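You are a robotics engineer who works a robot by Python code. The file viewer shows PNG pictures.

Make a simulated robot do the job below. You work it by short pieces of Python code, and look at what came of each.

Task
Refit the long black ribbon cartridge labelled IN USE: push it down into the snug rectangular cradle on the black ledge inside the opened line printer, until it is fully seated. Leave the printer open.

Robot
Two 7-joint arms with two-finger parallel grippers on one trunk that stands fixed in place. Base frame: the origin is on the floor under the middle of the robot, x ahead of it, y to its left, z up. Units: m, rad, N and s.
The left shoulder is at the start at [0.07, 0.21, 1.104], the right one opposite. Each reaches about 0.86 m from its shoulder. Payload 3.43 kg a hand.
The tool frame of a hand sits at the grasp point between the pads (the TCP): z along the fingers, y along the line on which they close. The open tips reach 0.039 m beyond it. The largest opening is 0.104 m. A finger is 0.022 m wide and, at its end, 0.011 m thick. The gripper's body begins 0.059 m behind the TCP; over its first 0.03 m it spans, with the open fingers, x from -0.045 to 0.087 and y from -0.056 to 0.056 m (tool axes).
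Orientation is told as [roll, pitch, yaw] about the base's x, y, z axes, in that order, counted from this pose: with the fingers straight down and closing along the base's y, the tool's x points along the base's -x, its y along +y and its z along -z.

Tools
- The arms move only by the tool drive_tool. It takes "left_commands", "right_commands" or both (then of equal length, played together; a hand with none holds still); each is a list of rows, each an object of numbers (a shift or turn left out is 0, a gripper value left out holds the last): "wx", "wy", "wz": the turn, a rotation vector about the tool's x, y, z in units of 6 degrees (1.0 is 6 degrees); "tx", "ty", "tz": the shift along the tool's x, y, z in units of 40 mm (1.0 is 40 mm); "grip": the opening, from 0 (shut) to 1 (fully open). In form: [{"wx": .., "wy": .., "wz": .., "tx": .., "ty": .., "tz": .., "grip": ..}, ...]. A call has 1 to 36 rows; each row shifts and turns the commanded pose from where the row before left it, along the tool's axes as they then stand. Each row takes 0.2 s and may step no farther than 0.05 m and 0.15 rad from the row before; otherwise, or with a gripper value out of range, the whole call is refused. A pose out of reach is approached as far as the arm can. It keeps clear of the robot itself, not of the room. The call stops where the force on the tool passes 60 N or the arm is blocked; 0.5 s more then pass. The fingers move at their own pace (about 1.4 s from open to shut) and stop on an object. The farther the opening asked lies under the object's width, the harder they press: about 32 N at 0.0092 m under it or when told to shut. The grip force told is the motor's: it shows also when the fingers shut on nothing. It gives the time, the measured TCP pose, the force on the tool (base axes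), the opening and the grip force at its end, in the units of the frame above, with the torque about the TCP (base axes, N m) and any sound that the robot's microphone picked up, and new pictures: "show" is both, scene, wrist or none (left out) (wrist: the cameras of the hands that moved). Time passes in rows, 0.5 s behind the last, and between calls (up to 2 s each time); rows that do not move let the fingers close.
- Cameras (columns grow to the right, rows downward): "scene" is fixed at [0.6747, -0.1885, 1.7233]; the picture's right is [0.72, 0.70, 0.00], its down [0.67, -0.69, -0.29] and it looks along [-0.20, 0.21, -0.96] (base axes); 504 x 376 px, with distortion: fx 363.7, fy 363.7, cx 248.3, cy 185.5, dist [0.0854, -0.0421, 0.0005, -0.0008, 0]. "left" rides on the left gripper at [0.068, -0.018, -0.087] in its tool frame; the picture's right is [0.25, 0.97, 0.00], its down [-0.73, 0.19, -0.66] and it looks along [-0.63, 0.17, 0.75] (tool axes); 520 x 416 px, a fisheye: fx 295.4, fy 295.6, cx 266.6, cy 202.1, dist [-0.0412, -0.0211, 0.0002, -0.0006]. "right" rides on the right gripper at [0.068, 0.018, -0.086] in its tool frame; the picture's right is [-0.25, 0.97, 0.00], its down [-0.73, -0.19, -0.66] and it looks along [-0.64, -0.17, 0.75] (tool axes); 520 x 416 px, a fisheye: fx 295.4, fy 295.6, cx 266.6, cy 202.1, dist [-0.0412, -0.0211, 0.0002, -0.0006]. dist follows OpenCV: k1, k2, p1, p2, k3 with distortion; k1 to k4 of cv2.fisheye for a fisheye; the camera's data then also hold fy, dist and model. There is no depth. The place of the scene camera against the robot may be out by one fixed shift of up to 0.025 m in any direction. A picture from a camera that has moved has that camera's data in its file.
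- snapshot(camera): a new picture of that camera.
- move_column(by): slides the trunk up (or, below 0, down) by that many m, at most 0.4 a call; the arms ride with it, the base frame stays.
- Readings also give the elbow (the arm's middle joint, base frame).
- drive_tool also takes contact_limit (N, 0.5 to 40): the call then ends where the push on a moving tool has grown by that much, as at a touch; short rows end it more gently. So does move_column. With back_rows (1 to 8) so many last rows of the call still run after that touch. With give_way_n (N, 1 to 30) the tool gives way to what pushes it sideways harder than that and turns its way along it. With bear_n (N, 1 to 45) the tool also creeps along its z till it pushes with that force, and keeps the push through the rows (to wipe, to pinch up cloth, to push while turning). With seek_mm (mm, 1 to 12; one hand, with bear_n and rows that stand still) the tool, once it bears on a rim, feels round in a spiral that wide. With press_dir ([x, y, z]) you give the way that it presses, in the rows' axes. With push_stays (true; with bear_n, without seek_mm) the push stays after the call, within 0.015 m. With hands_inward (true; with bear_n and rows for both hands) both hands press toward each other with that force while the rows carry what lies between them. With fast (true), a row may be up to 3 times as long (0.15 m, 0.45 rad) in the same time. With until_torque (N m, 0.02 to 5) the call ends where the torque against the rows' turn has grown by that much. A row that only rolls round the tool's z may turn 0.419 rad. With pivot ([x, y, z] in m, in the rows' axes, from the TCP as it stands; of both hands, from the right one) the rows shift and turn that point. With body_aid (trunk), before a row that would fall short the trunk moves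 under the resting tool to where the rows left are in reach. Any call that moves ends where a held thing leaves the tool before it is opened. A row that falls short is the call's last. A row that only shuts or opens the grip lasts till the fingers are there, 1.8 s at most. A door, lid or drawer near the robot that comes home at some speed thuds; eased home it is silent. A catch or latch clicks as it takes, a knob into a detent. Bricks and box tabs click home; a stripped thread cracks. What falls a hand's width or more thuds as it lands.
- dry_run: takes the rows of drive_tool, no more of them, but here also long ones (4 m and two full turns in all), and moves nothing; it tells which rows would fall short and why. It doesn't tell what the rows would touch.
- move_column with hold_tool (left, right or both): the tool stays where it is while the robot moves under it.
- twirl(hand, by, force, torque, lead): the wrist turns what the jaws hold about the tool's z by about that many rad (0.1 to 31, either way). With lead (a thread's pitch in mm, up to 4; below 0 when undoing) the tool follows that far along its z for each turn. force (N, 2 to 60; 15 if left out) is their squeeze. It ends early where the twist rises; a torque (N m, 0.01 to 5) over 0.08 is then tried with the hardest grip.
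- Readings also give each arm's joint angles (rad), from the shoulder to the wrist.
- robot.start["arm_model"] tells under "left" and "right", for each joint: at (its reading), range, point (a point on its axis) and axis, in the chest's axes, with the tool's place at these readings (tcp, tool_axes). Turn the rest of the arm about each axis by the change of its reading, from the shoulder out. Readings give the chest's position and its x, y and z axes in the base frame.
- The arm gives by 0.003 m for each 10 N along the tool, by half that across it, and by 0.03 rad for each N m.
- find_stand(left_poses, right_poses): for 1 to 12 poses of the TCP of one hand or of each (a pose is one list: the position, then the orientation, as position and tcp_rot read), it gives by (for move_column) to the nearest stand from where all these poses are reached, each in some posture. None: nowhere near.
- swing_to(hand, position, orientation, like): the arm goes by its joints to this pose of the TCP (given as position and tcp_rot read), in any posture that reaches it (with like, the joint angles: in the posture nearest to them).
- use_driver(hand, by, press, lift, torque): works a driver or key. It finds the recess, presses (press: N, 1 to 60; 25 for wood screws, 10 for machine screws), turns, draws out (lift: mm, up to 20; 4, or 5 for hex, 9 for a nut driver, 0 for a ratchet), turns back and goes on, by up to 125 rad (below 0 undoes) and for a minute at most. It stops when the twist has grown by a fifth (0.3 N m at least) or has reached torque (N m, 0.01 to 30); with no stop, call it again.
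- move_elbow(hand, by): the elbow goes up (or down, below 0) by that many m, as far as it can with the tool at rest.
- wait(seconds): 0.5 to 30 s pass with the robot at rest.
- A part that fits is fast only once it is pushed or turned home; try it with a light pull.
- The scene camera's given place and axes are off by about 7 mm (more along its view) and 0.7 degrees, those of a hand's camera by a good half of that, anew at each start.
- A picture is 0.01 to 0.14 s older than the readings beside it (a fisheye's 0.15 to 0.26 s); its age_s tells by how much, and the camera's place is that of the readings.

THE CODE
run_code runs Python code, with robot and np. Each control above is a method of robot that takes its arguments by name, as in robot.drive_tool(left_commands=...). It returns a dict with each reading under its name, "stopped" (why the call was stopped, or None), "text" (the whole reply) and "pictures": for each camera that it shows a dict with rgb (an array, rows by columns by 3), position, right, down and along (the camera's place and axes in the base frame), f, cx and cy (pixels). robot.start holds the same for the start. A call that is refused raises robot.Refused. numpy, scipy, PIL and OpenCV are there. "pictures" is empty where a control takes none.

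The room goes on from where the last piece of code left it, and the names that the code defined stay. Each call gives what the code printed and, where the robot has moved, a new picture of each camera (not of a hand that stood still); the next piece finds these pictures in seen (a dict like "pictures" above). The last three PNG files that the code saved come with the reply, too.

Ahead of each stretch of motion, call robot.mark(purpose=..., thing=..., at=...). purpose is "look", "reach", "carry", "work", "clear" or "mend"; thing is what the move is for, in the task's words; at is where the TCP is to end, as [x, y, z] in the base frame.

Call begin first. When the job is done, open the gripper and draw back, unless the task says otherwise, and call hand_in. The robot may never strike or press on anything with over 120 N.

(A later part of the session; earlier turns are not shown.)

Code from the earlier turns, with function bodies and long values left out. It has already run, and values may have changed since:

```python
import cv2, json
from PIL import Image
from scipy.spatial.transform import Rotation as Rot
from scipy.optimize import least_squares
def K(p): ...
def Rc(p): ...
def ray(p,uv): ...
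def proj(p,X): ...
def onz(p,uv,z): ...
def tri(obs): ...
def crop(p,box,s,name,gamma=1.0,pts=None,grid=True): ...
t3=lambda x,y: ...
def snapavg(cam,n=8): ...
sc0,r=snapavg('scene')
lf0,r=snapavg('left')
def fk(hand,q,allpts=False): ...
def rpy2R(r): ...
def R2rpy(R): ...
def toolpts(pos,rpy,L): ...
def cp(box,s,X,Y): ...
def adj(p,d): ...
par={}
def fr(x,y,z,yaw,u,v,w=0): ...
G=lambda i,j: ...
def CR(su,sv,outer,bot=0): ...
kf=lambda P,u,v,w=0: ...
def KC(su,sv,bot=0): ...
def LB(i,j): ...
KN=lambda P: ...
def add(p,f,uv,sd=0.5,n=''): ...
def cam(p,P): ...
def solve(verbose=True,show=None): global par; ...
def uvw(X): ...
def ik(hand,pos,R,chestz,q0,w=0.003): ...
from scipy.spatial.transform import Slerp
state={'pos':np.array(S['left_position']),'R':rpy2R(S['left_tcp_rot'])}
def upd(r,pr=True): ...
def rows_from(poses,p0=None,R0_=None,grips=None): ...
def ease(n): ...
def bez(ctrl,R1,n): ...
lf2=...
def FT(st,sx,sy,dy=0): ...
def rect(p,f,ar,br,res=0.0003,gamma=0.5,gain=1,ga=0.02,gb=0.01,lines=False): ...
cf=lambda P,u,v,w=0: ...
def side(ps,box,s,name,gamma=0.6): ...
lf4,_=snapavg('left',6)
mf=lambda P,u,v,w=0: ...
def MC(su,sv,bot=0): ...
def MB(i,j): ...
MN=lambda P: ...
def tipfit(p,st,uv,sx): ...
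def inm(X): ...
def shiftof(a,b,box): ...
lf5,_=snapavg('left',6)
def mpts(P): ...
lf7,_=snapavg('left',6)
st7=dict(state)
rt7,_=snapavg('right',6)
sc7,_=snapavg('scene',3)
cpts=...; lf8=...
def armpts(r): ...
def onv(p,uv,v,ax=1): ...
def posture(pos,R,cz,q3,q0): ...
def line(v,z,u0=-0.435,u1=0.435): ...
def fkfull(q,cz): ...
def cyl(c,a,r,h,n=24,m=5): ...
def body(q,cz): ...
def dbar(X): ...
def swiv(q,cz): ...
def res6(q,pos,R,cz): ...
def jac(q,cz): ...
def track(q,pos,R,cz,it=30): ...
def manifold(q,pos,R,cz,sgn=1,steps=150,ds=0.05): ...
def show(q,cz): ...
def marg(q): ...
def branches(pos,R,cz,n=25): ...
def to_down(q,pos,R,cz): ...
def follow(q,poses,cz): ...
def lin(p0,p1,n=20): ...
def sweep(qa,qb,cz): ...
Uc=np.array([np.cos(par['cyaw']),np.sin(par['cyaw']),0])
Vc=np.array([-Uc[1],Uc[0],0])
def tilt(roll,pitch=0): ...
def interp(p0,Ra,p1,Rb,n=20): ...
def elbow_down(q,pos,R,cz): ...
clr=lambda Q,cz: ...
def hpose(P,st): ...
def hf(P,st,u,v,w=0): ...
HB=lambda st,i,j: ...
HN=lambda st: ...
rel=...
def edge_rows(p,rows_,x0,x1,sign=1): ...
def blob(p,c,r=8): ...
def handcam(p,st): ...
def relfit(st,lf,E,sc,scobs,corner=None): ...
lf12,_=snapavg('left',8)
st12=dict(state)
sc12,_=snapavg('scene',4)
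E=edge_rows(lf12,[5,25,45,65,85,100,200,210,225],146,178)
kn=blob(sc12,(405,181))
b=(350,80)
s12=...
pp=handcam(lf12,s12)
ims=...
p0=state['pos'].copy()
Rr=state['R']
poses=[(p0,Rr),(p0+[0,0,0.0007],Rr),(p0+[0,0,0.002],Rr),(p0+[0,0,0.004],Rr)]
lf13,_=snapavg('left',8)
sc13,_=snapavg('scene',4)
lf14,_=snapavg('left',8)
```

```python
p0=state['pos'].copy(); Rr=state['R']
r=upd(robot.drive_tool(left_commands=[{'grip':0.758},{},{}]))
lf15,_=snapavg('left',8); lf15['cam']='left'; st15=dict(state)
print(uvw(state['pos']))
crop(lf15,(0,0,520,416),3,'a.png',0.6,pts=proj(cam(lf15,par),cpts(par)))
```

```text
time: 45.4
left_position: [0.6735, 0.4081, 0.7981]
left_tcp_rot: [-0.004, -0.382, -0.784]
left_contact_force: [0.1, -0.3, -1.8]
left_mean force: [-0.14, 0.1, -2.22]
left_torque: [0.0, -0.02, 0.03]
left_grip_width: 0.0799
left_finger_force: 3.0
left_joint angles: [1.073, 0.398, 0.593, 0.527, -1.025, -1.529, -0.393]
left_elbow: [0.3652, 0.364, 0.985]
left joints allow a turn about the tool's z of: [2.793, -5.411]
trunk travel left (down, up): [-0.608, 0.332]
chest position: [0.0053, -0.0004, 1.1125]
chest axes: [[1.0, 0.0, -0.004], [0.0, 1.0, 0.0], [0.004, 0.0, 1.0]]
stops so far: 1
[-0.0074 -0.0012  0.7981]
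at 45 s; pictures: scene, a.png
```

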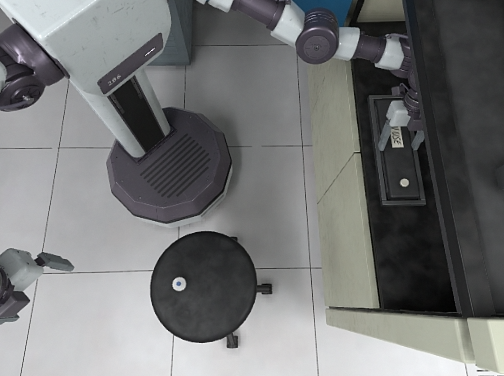

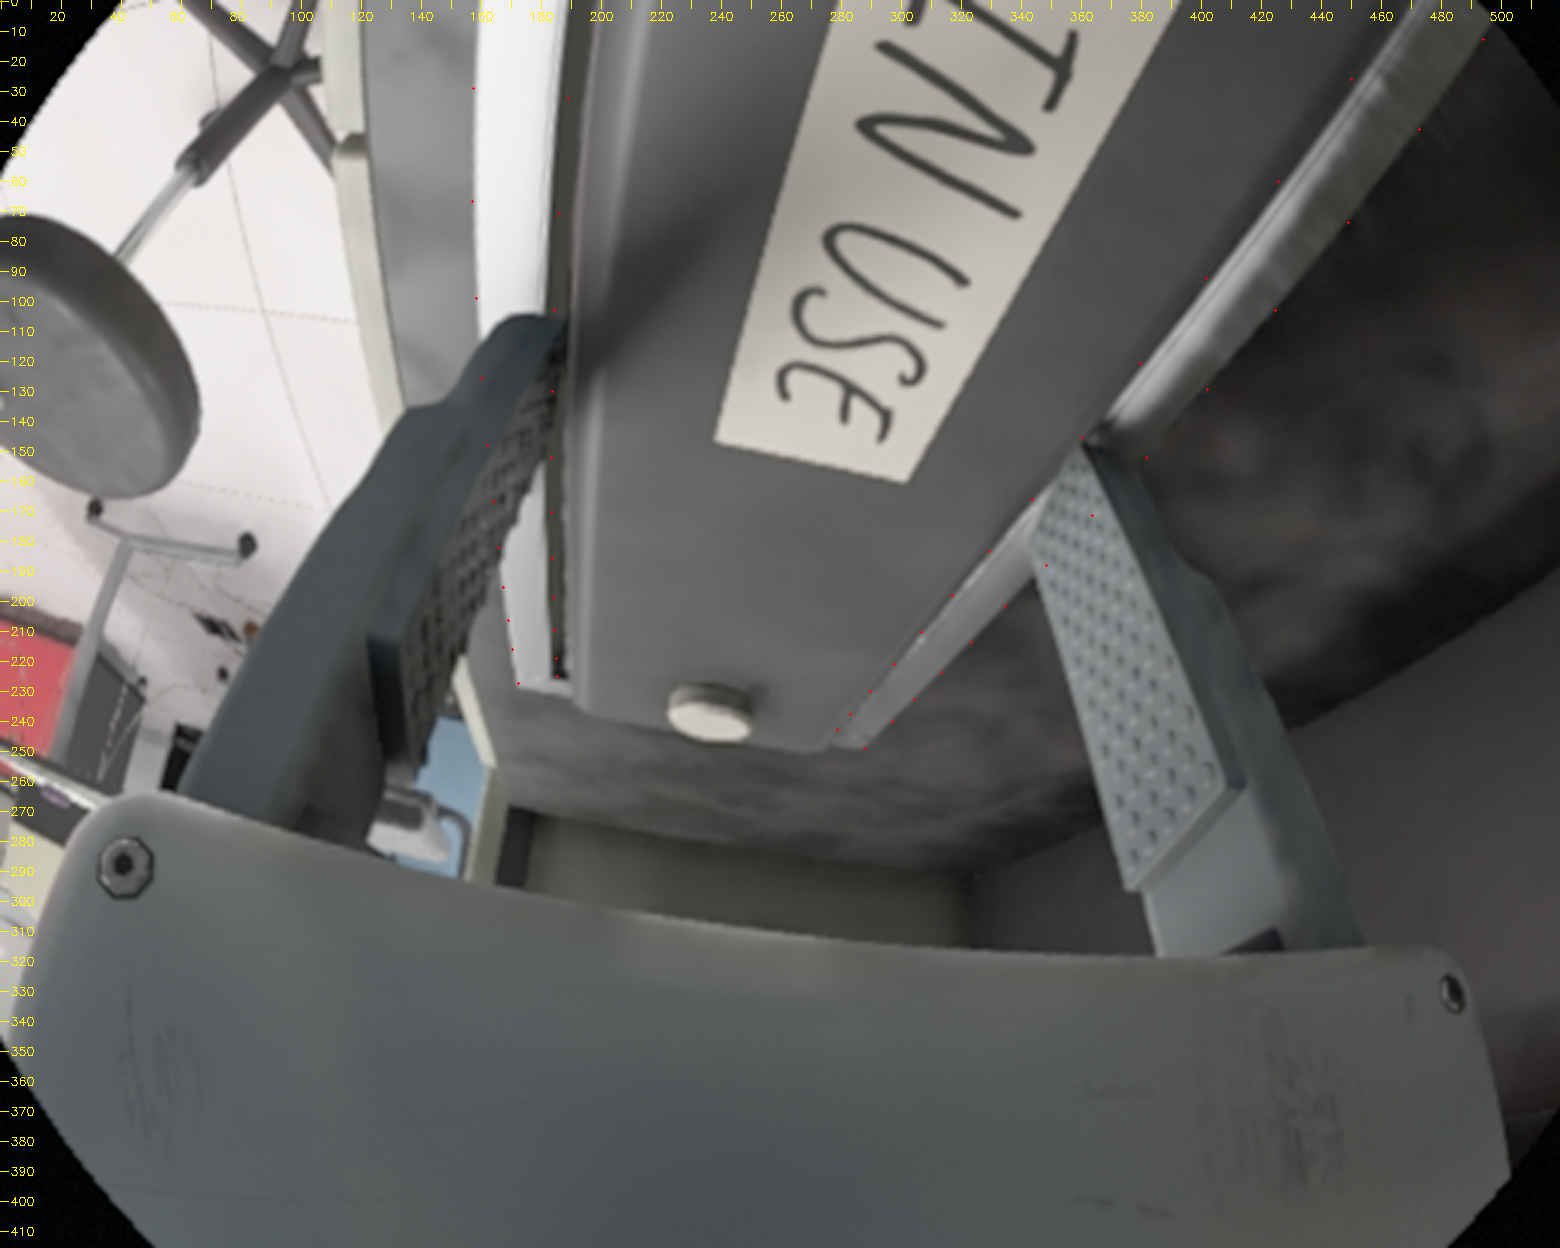

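```python
p0=state['pos'].copy(); Rr=state['R']
robot.mark(purpose='work',thing='ribbon cartridge labelled IN USE',at=cf(par,0.001,0,0.041).tolist())
Z=np.array([0,0,1.])
poses=[(p0,Rr),(p0+0.005*Z,Rr),(p0+0.012*Z+0.002*Uc,Rr),(p0+0.016*Z+0.005*Uc+0.001*Vc,Rr),(p0+0.016*Z+0.008*Uc+0.001*Vc,Rr),(p0+0.016*Z+0.008*Uc+0.001*Vc,Rr)]
r=upd(robot.drive_tool(left_commands=rows_from(poses,grips=[0.81,None,None,None,None,0.38])))
lf16,_=snapavg('left',8); lf16['cam']='left'; st16=dict(state)
if r['stopped'] is None and r['left_grip_width']<0.05:
    p0=state['pos'].copy()
    r=upd(robot.drive_tool(left_commands=rows_from([(p0-d*Z,state['R']) for d in (0.003,0.007,0.010,0.012,0.014,0.016,0.018,0.02,0.022)]),contact_limit=5))
lf17,_=snapavg('left',8); lf17['cam']='left'; st17=dict(state)
sc17,_=snapavg('scene',4); sc17['cam']='scene'
print(uvw(state['pos']))
crop(lf17,(0,0,520,416),3,'a.png',0.6,pts=proj(cam(lf17,par),cpts(par)))
crop(sc17,(350,80,450,220),9,'c.png',0.6)
```

```text
time: 47.7
left_position: [0.681, 0.4037, 0.8147]
left_tcp_rot: [-0.004, -0.379, -0.783]
left_contact_force: [1.0, 0.2, -0.1]
left_torque: [0.03, 0.04, 0.02]
left_grip_width: 0.0398
left_finger_force: 0.1
left_joint angles: [1.114, 0.393, 0.581, 0.506, -1.005, -1.55, -0.393]
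left_elbow: [0.369, 0.3623, 0.9945]
left joints allow a turn about the tool's z of: [2.793, -5.236]
trunk travel left (down, up): [-0.608, 0.332]
chest position: [0.0051, -0.0006, 1.1125]
chest axes: [[1.0, 0.0, -0.0038], [0.0, 1.0, 0.0001], [0.0038, -0.0001, 1.0]]
stops so far: 1
time: 49.9
left_position: [0.681, 0.4028, 0.8008]
left_tcp_rot: [0.0, -0.379, -0.784]
left_contact_force: [0.1, -0.2, 0.6]
left_torque: [0.0, -0.07, -0.03]
left_grip_width: 0.0398
left_finger_force: 0.1
left_joint angles: [1.089, 0.394, 0.555, 0.503, -0.974, -1.506, -0.419]
left_elbow: [0.3668, 0.3618, 0.9893]
left joints allow a turn about the tool's z of: [2.618, -5.236]
trunk travel left (down, up): [-0.608, 0.332]
chest position: [0.0049, -0.0007, 1.1124]
chest axes: [[1.0, 0.0, -0.0037], [0.0, 1.0, 0.0002], [0.0037, -0.0002, 1.0]]
stops so far: 1
stopped in row 8 (left hand): the force on the tool changed by as much as was asked; the commanded pose now lies on the row's line, as far along as the tool got
[0.0017 0.0003 0.8008]
at 50 s; pictures: scene, left, a.png, c.png
```

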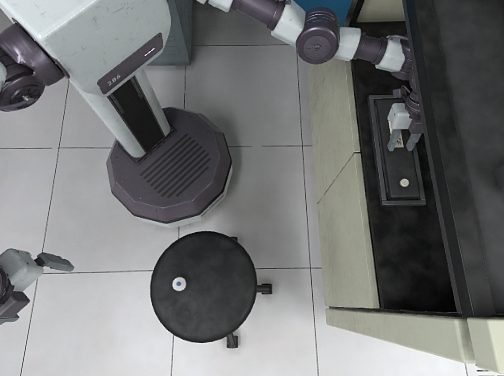

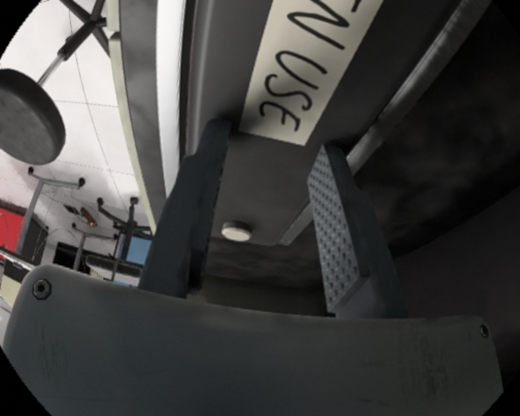

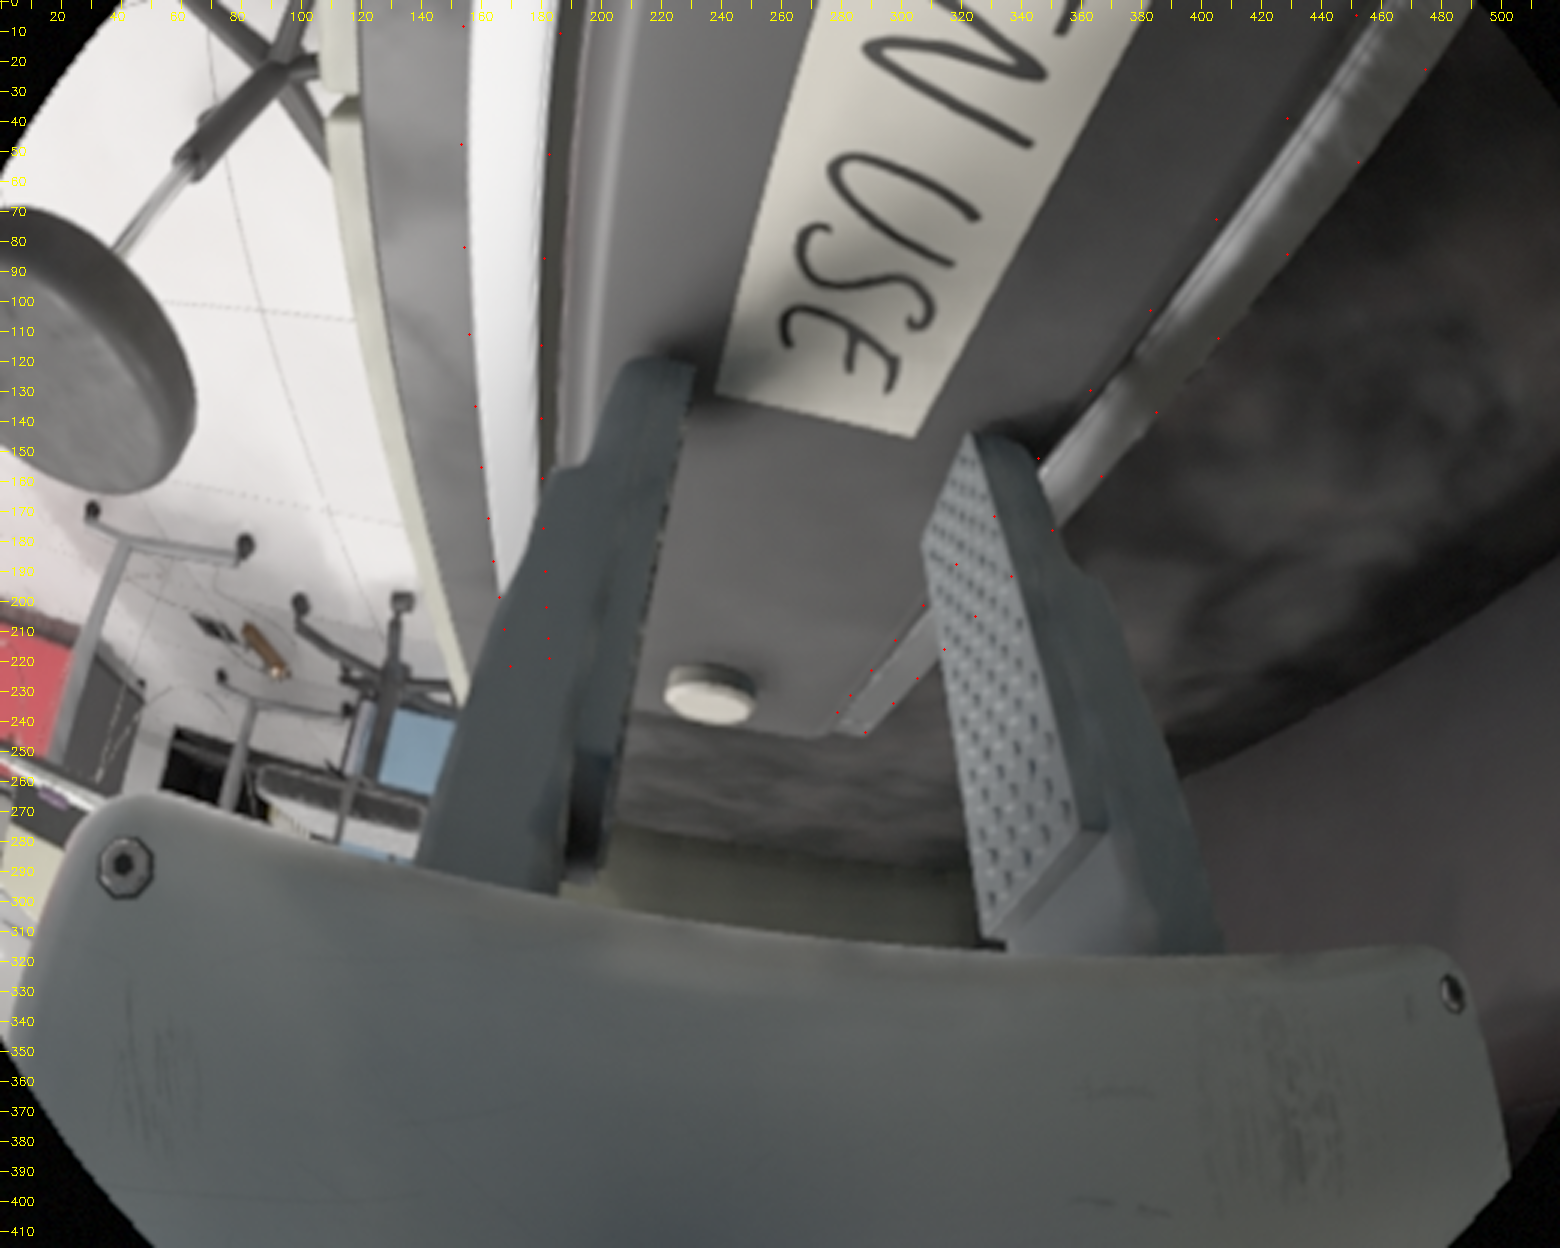

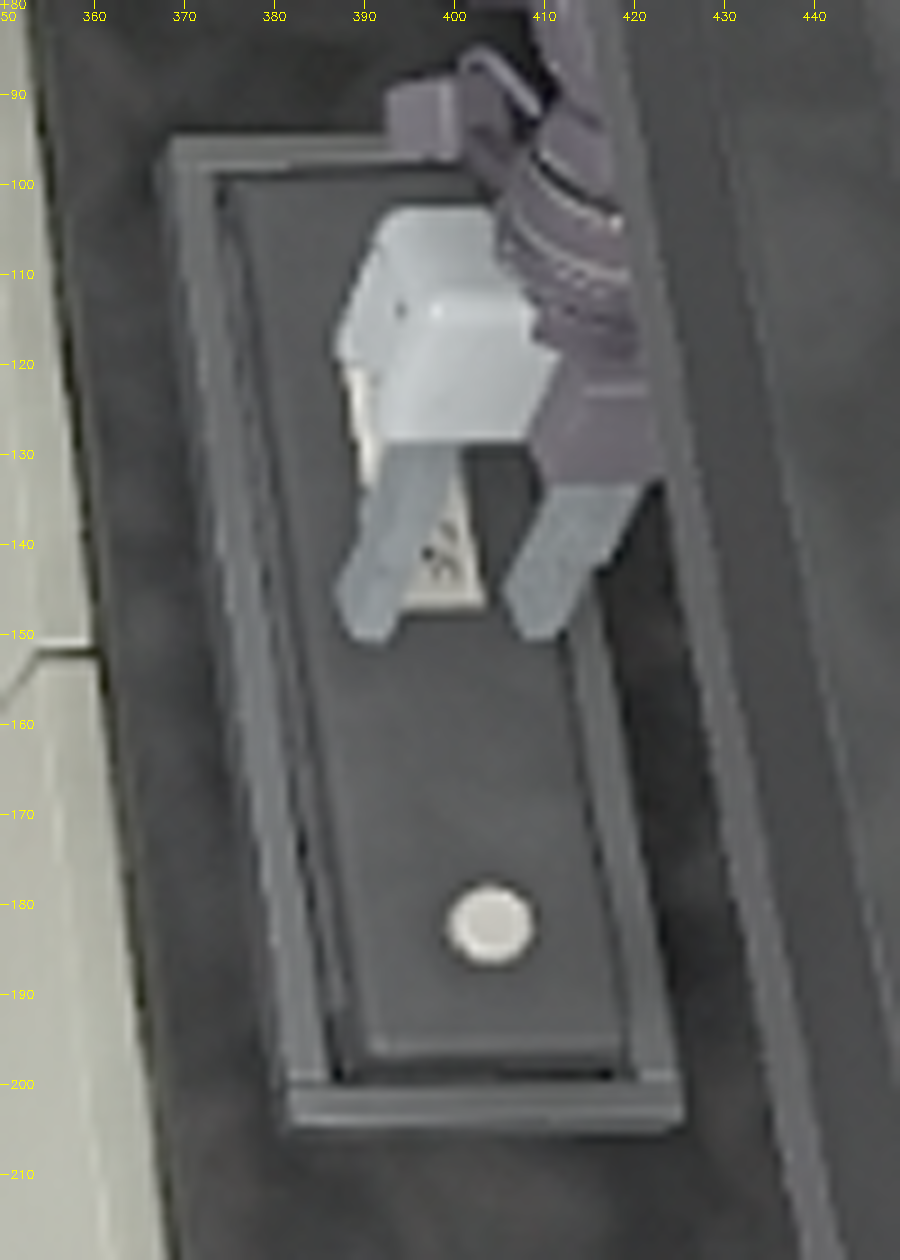

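```python
pd=(state['R'].T@-Z).tolist()
r=upd(robot.drive_tool(left_commands=[{}]*8,bear_n=25,press_dir=pd))
lf18,_=snapavg('left',8); lf18['cam']='left'; st18=dict(state)
sc18,_=snapavg('scene',4); sc18['cam']='scene'
print(uvw(state['pos']),[np.round(blob(s,(404,182)),2) for s in (sc13,sc17,sc18)])
crop(lf18,(0,0,520,416),3,'a.png',0.6,pts=proj(cam(lf18,par),cpts(par)))
crop(sc18,(350,80,450,220),9,'c.png',0.6)
```

```text
time: 51.6
left_position: [0.6808, 0.4028, 0.8005]
left_tcp_rot: [0.003, -0.385, -0.783]
left_contact_force: [-2.5, -0.7, 23.7]
left_mean force: [-1.5, -0.43, 20.22]
left_torque: [-0.17, 0.15, -0.05]
left_grip_width: 0.0392
left_finger_force: 0.1
left_joint angles: [1.093, 0.401, 0.539, 0.48, -0.937, -1.478, -0.45]
left_elbow: [0.3661, 0.3619, 0.988]
left joints allow a turn about the tool's z of: [2.618, -5.236]
trunk travel left (down, up): [-0.608, 0.332]
chest position: [-0.0007, -0.0029, 1.114]
chest axes: [[1.0, 0.0, -0.0004], [0.0, 1.0, 0.0022], [0.0004, -0.0022, 1.0]]
stops so far: 1
[0.0015 0.0002 0.8005] [array([404.02, 182.46]), array([404.08, 182.29]), array([404.07, 182.3 ])]
at 52 s; pictures: scene, a.png, c.png
```

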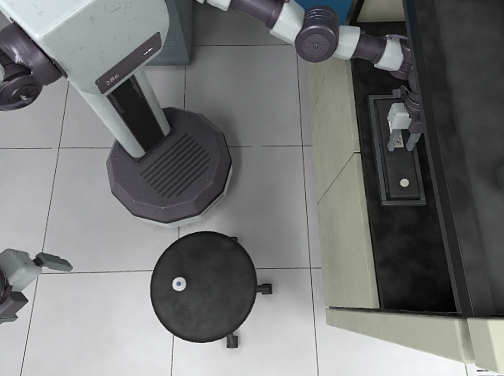

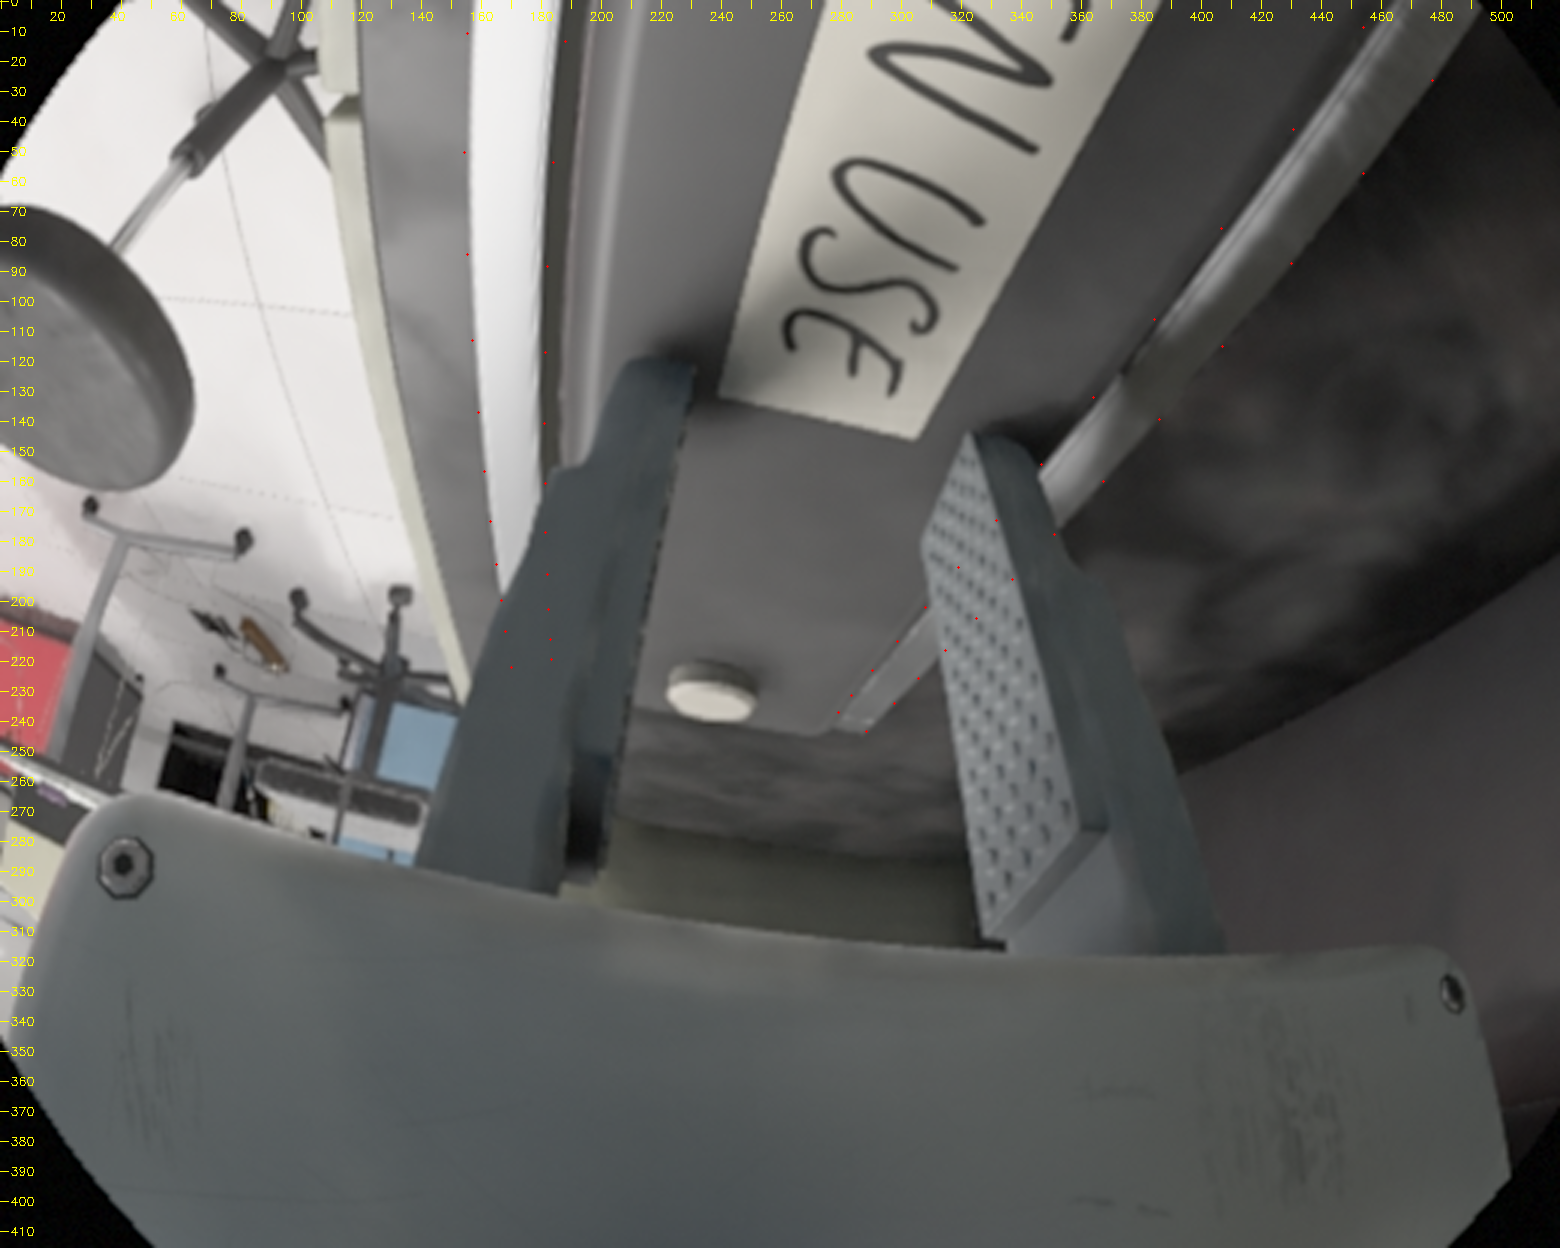

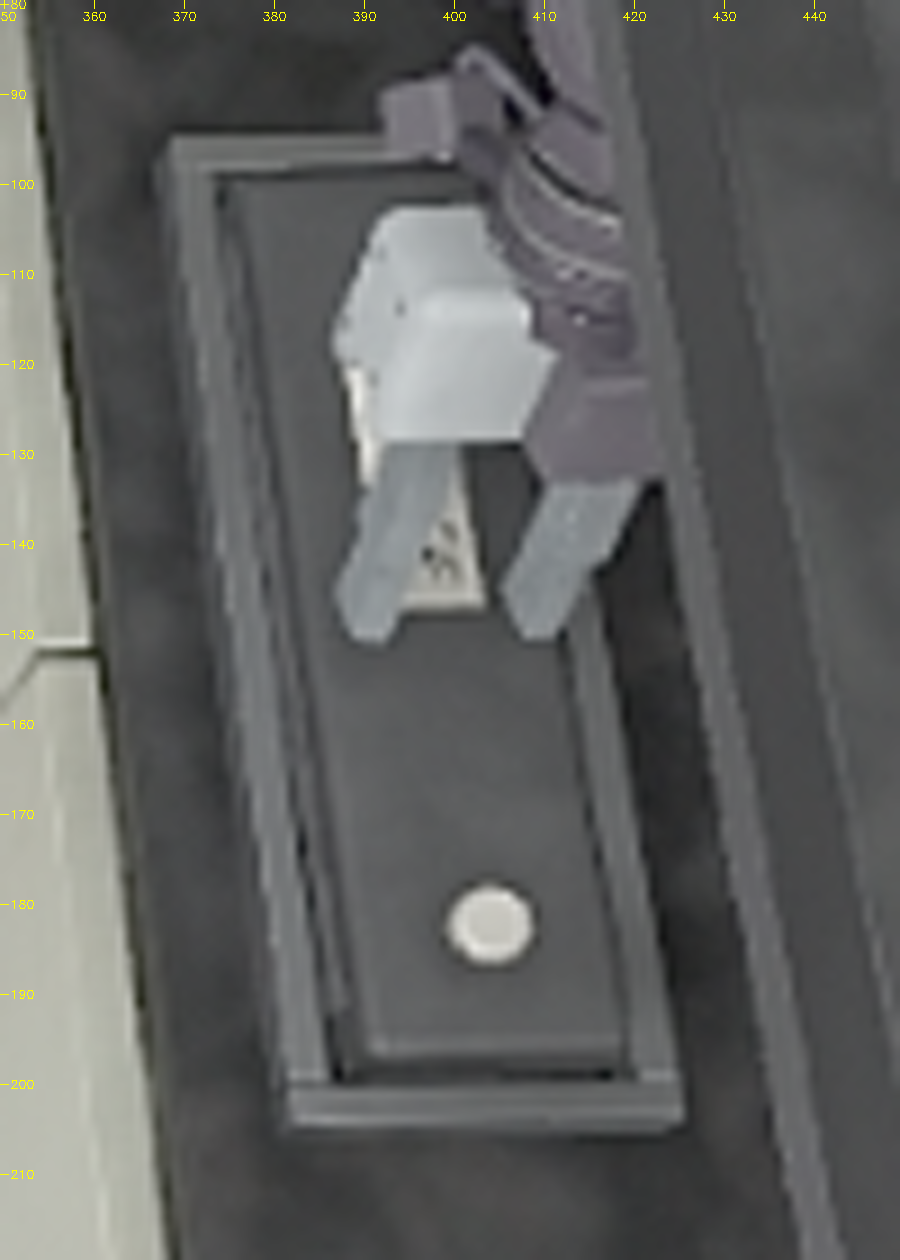

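```python
def patch(p,f,ar,br,res=0.0007):
    A,B=np.meshgrid(np.arange(*ar,res),np.arange(*br,res)); o=f(0,0); X=o+A.reshape(-1,1)*(f(1,0)-o)+B.reshape(-1,1)*(f(0,1)-o)
    uv=proj(cam(p,par),X).astype(np.float32).reshape(A.shape+(2,)); I=np.log(cv2.remap(np.array(p['rgb'],np.float32).mean(2),uv[...,0],uv[...,1],cv2.INTER_LINEAR)+5)
    return (cv2.GaussianBlur(I,(0,0),2)-cv2.GaussianBlur(I,(0,0),8))[8:-8,8:-8]
def sweepz(pa,pb,F,ar,br,ws):
    c=[np.corrcoef(patch(pa,lambda a,b:F(par,a,b,w),ar,br).ravel(),patch(pb,lambda a,b:F(par,a,b,w),ar,br).ravel())[0,1] for w in ws]; k=int(np.argmax(c)); return round(ws[k],4),round(c[k],2)
ws=np.arange(-0.05,-0.015,0.0005)
print('stool',sweepz(lf2,lf5,mf,(-0.06,-0.01),(-0.17,-0.115),ws),sweepz(lf4,lf5,mf,(-0.045,0.0),(-0.18,-0.125),ws),sweepz(lf2,lf4,mf,(-0.06,0.05),(0.09,0.125),ws),sweepz(lf2,lf4,mf,(-0.03,0.06),(-0.19,-0.14),ws),sweepz(lf7,lf5,mf,(-0.03,0.03),(-0.19,-0.14),ws))
cA,cB=cam(lf2,par),cam(lf4,par)
print('speck',[ (inm(X),e) for X,e in [tri([(cA,cp((195,0),7,795,893)),(cB,t3(964,528))])]])
ws=np.arange(-0.035,-0.005,0.0005)
print('ledge',sweepz(lf8,lf17,cf,(0.0,0.12),(0.1,0.17),ws),sweepz(lf0,lf17,cf,(0.0,0.12),(0.1,0.17),ws),'cradle floor',sweepz(lf0,sc7,cf,(-0.05,0.12),(-0.025,0.035),ws))
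ims=[rect(p,lambda a,b:cf(par,a,par['cW']/2,b),(-0.06,0.16),(0.015,-0.035),res=0.0002,gain=2,gamma=0.6,gb=0.005,lines=True) for p in (lf8,lf0)]
ims.append(rect(rt7,lambda a,b:hf(par,st7,a,-par['kW']/2+0.001,b),(-0.18,0.04),(0.008,-0.042),res=0.0002,gain=2,gamma=0.7,gb=0.005,lines=True))
Image.fromarray(np.vstack([i[:,:1099] for i in ims])).save('a.png')
def seatfit(lf,pts,sc,spts):
    def f(x):
        Rk=Rot.from_rotvec([0,0,par['cyaw']]).as_matrix()@Rot.from_rotvec(x[3:6]).as_matrix(); o=cf(par,*x[:3])
        X=o+np.array([[par['l1'],par['lw0'],0],[par['l1'],par['lw1'],0],[par['nu'],par['nv'],par['nh']]])@Rk.T
        c=cam(lf,par); c['position']=c['position']+x[6:]
        return np.r_[((proj(c,X)-pts)/0.5).ravel(),((proj(cam(sc,par),X)-spts)/0.3).ravel(),x[6:]/0.001]
    o=least_squares(f,np.r_[0,0,0.014,np.zeros(6)],x_scale=1e-3); return o.x[:3],np.degrees(o.x[3:6])
b=(350,80)
print('held',seatfit(lf12,[t3(699,519),t3(904,562),t3(698,775)],sc12,[cp(b,9,396,595),cp(b,9,503,594),blob(sc12,(405,181))]))
print('seated',seatfit(lf13,[t3(705,457),t3(901,499),t3(708,736)],sc13,[cp(b,9,377,611),cp(b,9,484,610),blob(sc13,(404,182))]))
print('pressed',seatfit(lf18,[t3(717,395),t3(918,441),t3(712,701)],sc18,[cp(b,9,378,609),cp(b,9,485,607),blob(sc18,(404,182))]))
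```

```text
stool (np.float64(-0.0155), np.float64(0.1)) (np.float64(-0.0305), np.float64(0.58)) (np.float64(-0.029), np.float64(0.38)) (np.float64(-0.035), np.float64(0.45)) (np.float64(-0.039), np.float64(0.26))
speck [(array([ 0.0786,  0.0908, -0.0283]), [0.0007, 0.0007])]
ledge (np.float64(-0.0195), np.float64(0.82)) (np.float64(-0.015), np.float64(0.81)) cradle floor (np.float64(-0.0175), np.float64(0.89))
held (array([ 0.0009, -0.0007,  0.0231]), array([-0.0672, -0.3467, -0.3064]))
seated (array([ 0.0015, -0.0023,  0.0123]), array([ 0.2869, -0.5102,  0.7305]))
pressed (array([ 0.0008, -0.0018,  0.0125]), array([ 0.5103, -0.3215,  0.5636]))
at 52 s; pictures: a.png
```

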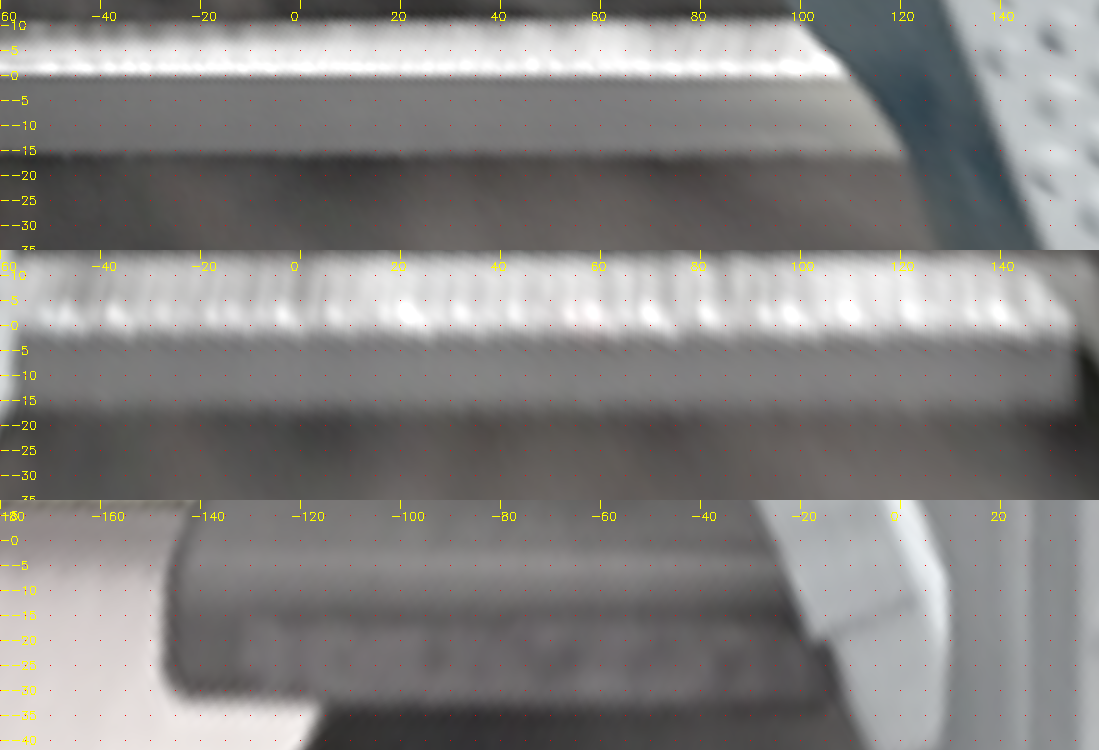

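```python
q=np.array(state['r']['left_joint angles']); cz=1.1125
p0=state['pos'].copy(); Ra=state['R']; pe=cf(par,0.07,-0.2,0.085); Re=tilt(22); sl=Slerp([0,1],Rot.from_matrix([Ra,Re]))
poses=[(p0+0.006*Z,Ra),(p0+0.012*Z,Ra)]
for s in ease(14):
    s=min(s,1); p=p0+(pe-p0)*s; p[2]=p0[2]+0.016+(pe[2]-p0[2]-0.016)*s**2.5; poses.append((p,sl(s).as_matrix()))
grips=[None]*6+[1.0]*10
Q=follow(q,poses,cz)
for (p,R),k in zip(poses,Q):
    T=uvw(p+np.array([[sx*0.011,sy*0.06,0.039] for sx in(-1,1) for sy in(-1,1)])@R.T); i=T[:,2].argmin()
    print(uvw(p).round(3),'open tip v,h',T[i,1].round(3),(T[i,2]-par['cz']).round(3),'clr',round(clr([k],cz),3),'marg',round(marg(k),2),k.round(2))
rows=rows_from(poses,grips=grips); d=robot.dry_run(left_commands=rows)['text']; print(d)
go='every row' in d and clr(Q,cz)>0.012 and min(map(marg,Q))>0.02
print(go)
if go:
    robot.mark(purpose='clear',thing='ribbon cartridge labelled IN USE',at=pe.tolist())
    r=upd(robot.drive_tool(left_commands=rows))
    sc19,_=snapavg('scene',4); sc19['cam']='scene'
    print(blob(sc19,(404,182))); crop(sc19,(350,80,450,220),9,'c.png',0.6)
```

```text
[0.002 0.    0.806] open tip v,h -0.06 0.009 clr 0.03 marg 0.47 [ 1.11  0.39  0.56  0.5  -0.98 -1.52 -0.4 ]
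[0.002 0.    0.812] open tip v,h -0.06 0.015 clr 0.025 marg 0.46 [ 1.11  0.39  0.57  0.51 -1.   -1.54 -0.39]
[ 0.002 -0.002  0.817] open tip v,h -0.062 0.019 clr 0.021 marg 0.42 [ 1.11  0.38  0.59  0.53 -1.04 -1.56 -0.35]
[ 0.005 -0.01   0.817] open tip v,h -0.069 0.018 clr 0.022 marg 0.34 [ 1.09  0.36  0.63  0.59 -1.13 -1.6  -0.28]
[ 0.009 -0.022  0.817] open tip v,h -0.08 0.017 clr 0.025 marg 0.21 [ 1.06  0.31  0.69  0.68 -1.25 -1.66 -0.19]
[ 0.014 -0.038  0.817] open tip v,h -0.094 0.016 clr 0.024 marg 0.05 [ 1.04  0.24  0.8   0.77 -1.41 -1.76 -0.08]
[ 0.021 -0.056  0.818] open tip v,h -0.112 0.014 clr 0.021 marg -0.14 [ 1.06  0.14  0.99  0.86 -1.61 -1.95  0.01]
[ 0.028 -0.078  0.819] open tip v,h -0.131 0.013 clr 0.021 marg -0.24 [ 1.09 -0.01  1.22  1.03 -1.71 -2.16 -0.06]
[ 0.036 -0.1    0.821] open tip v,h -0.151 0.013 clr 0.025 marg -0.26 [ 1.09 -0.14  1.31  1.21 -1.73 -2.23 -0.16]
[ 0.043 -0.122  0.824] open tip v,h -0.171 0.014 clr 0.048 marg -0.29 [ 1.09 -0.24  1.35  1.36 -1.75 -2.24 -0.21]
[ 0.051 -0.143  0.827] open tip v,h -0.19 0.016 clr 0.073 marg -0.31 [ 1.09 -0.33  1.37  1.48 -1.78 -2.25 -0.25]
[ 0.057 -0.162  0.831] open tip v,h -0.207 0.018 clr 0.096 marg -0.34 [ 1.08 -0.4   1.38  1.58 -1.81 -2.24 -0.27]
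[ 0.063 -0.178  0.835] open tip v,h -0.221 0.021 clr 0.116 marg -0.36 [ 1.08 -0.46  1.38  1.66 -1.83 -2.24 -0.27]
[ 0.067 -0.19   0.839] open tip v,h -0.232 0.023 clr 0.131 marg -0.38 [ 1.07 -0.5   1.38  1.71 -1.85 -2.23 -0.27]
[ 0.069 -0.197  0.841] open tip v,h -0.238 0.025 clr 0.14 marg -0.4 [ 1.07 -0.53  1.37  1.74 -1.86 -2.23 -0.27]
[ 0.07  -0.2    0.842] open tip v,h -0.241 0.025 clr 0.143 marg -0.4 [ 1.07 -0.53  1.37  1.75 -1.87 -2.23 -0.27]
every row is in reach
False
at 52 s; pictures: scene
```

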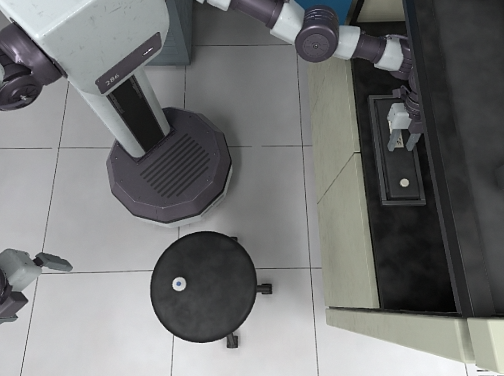

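```python
pe=cf(par,0.2,-0.16,0.085); Re=tilt(24); sl=Slerp([0,1],Rot.from_matrix([Ra,Re]))
poses=[(p0+0.006*Z,Ra),(p0+0.012*Z,Ra)]
for s in ease(14):
    s=min(s,1); p=p0+(pe-p0)*s; p[2]=p0[2]+0.016+(pe[2]-p0[2]-0.016)*s**3; poses.append((p,sl(s).as_matrix()))
Q=follow(q,poses,cz)
rows=rows_from(poses,grips=grips); d=robot.dry_run(left_commands=rows)['text']; print(d,clr(Q,cz),min(map(marg,Q)))
if 'every row' in d and clr(Q,cz)>0.012 and min(map(marg,Q))>0.02:
    robot.mark(purpose='clear',thing='ribbon cartridge labelled IN USE',at=pe.tolist())
    r=upd(robot.drive_tool(left_commands=rows))
    sc19,_=snapavg('scene',4); sc19['cam']='scene'
    print(blob(sc19,(404,182)),'bottle',blob(sc0,(179,283),10),blob(sc19,(179,283),10)); crop(sc19,(350,80,450,220),9,'c.png',0.6)
```

```text
every row is in reach 0.019214815483391 0.2045141901106302
time: 55.9
left_position: [0.7072, 0.1492, 0.8272]
left_tcp_rot: [0.443, -0.338, -0.953]
left_contact_force: [0.6, -0.4, -0.4]
left_torque: [-0.02, 0.01, 0.0]
left_grip_width: 0.104
left_finger_force: 0.2
left_joint angles: [0.831, 0.037, -0.051, 1.264, -0.955, -1.513, 0.117]
left_elbow: [0.3522, 0.2213, 0.8965]
left joints allow a turn about the tool's z of: [4.887, -5.061]
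trunk travel left (down, up): [-0.608, 0.332]
chest position: [0.0035, -0.0014, 1.1141]
chest axes: [[1.0, 0.0, -0.0038], [0.0, 1.0, 0.0012], [0.0038, -0.0012, 1.0]]
stops so far: 1
(np.float64(404.17393753427166), np.float64(182.48170931836145)) bottle (np.float64(178.73243294470075), np.float64(283.69815753950274)) (np.float64(178.73650138103787), np.float64(283.70210246170194))
at 56 s; pictures: scene, left, c.png
```

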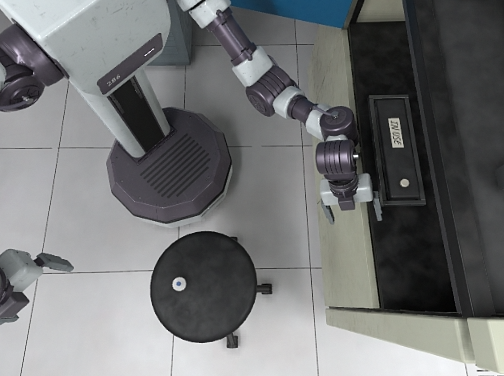

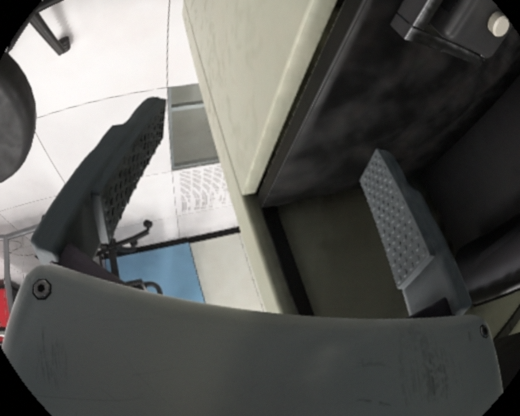

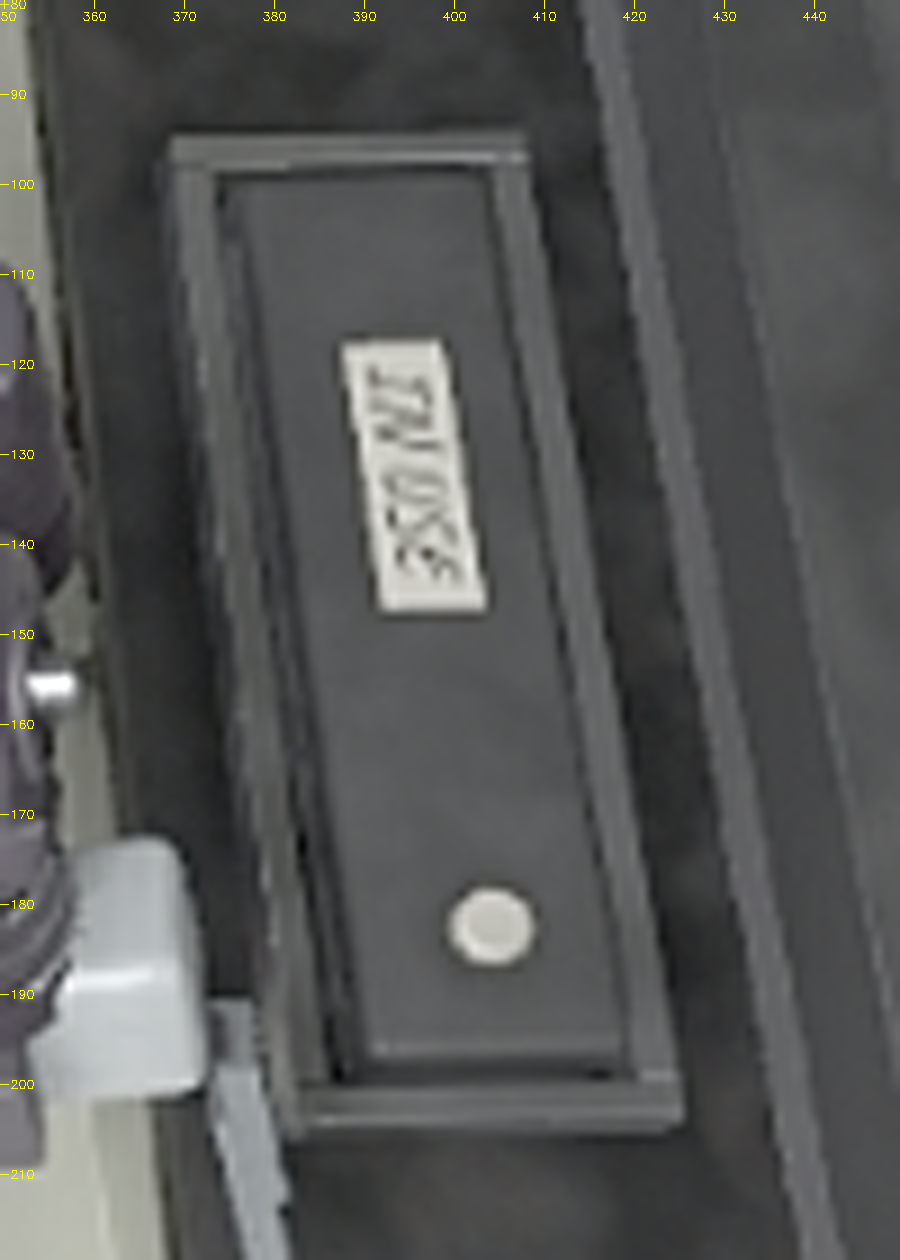

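Request:
hand_in()

```text
Handed in.
```

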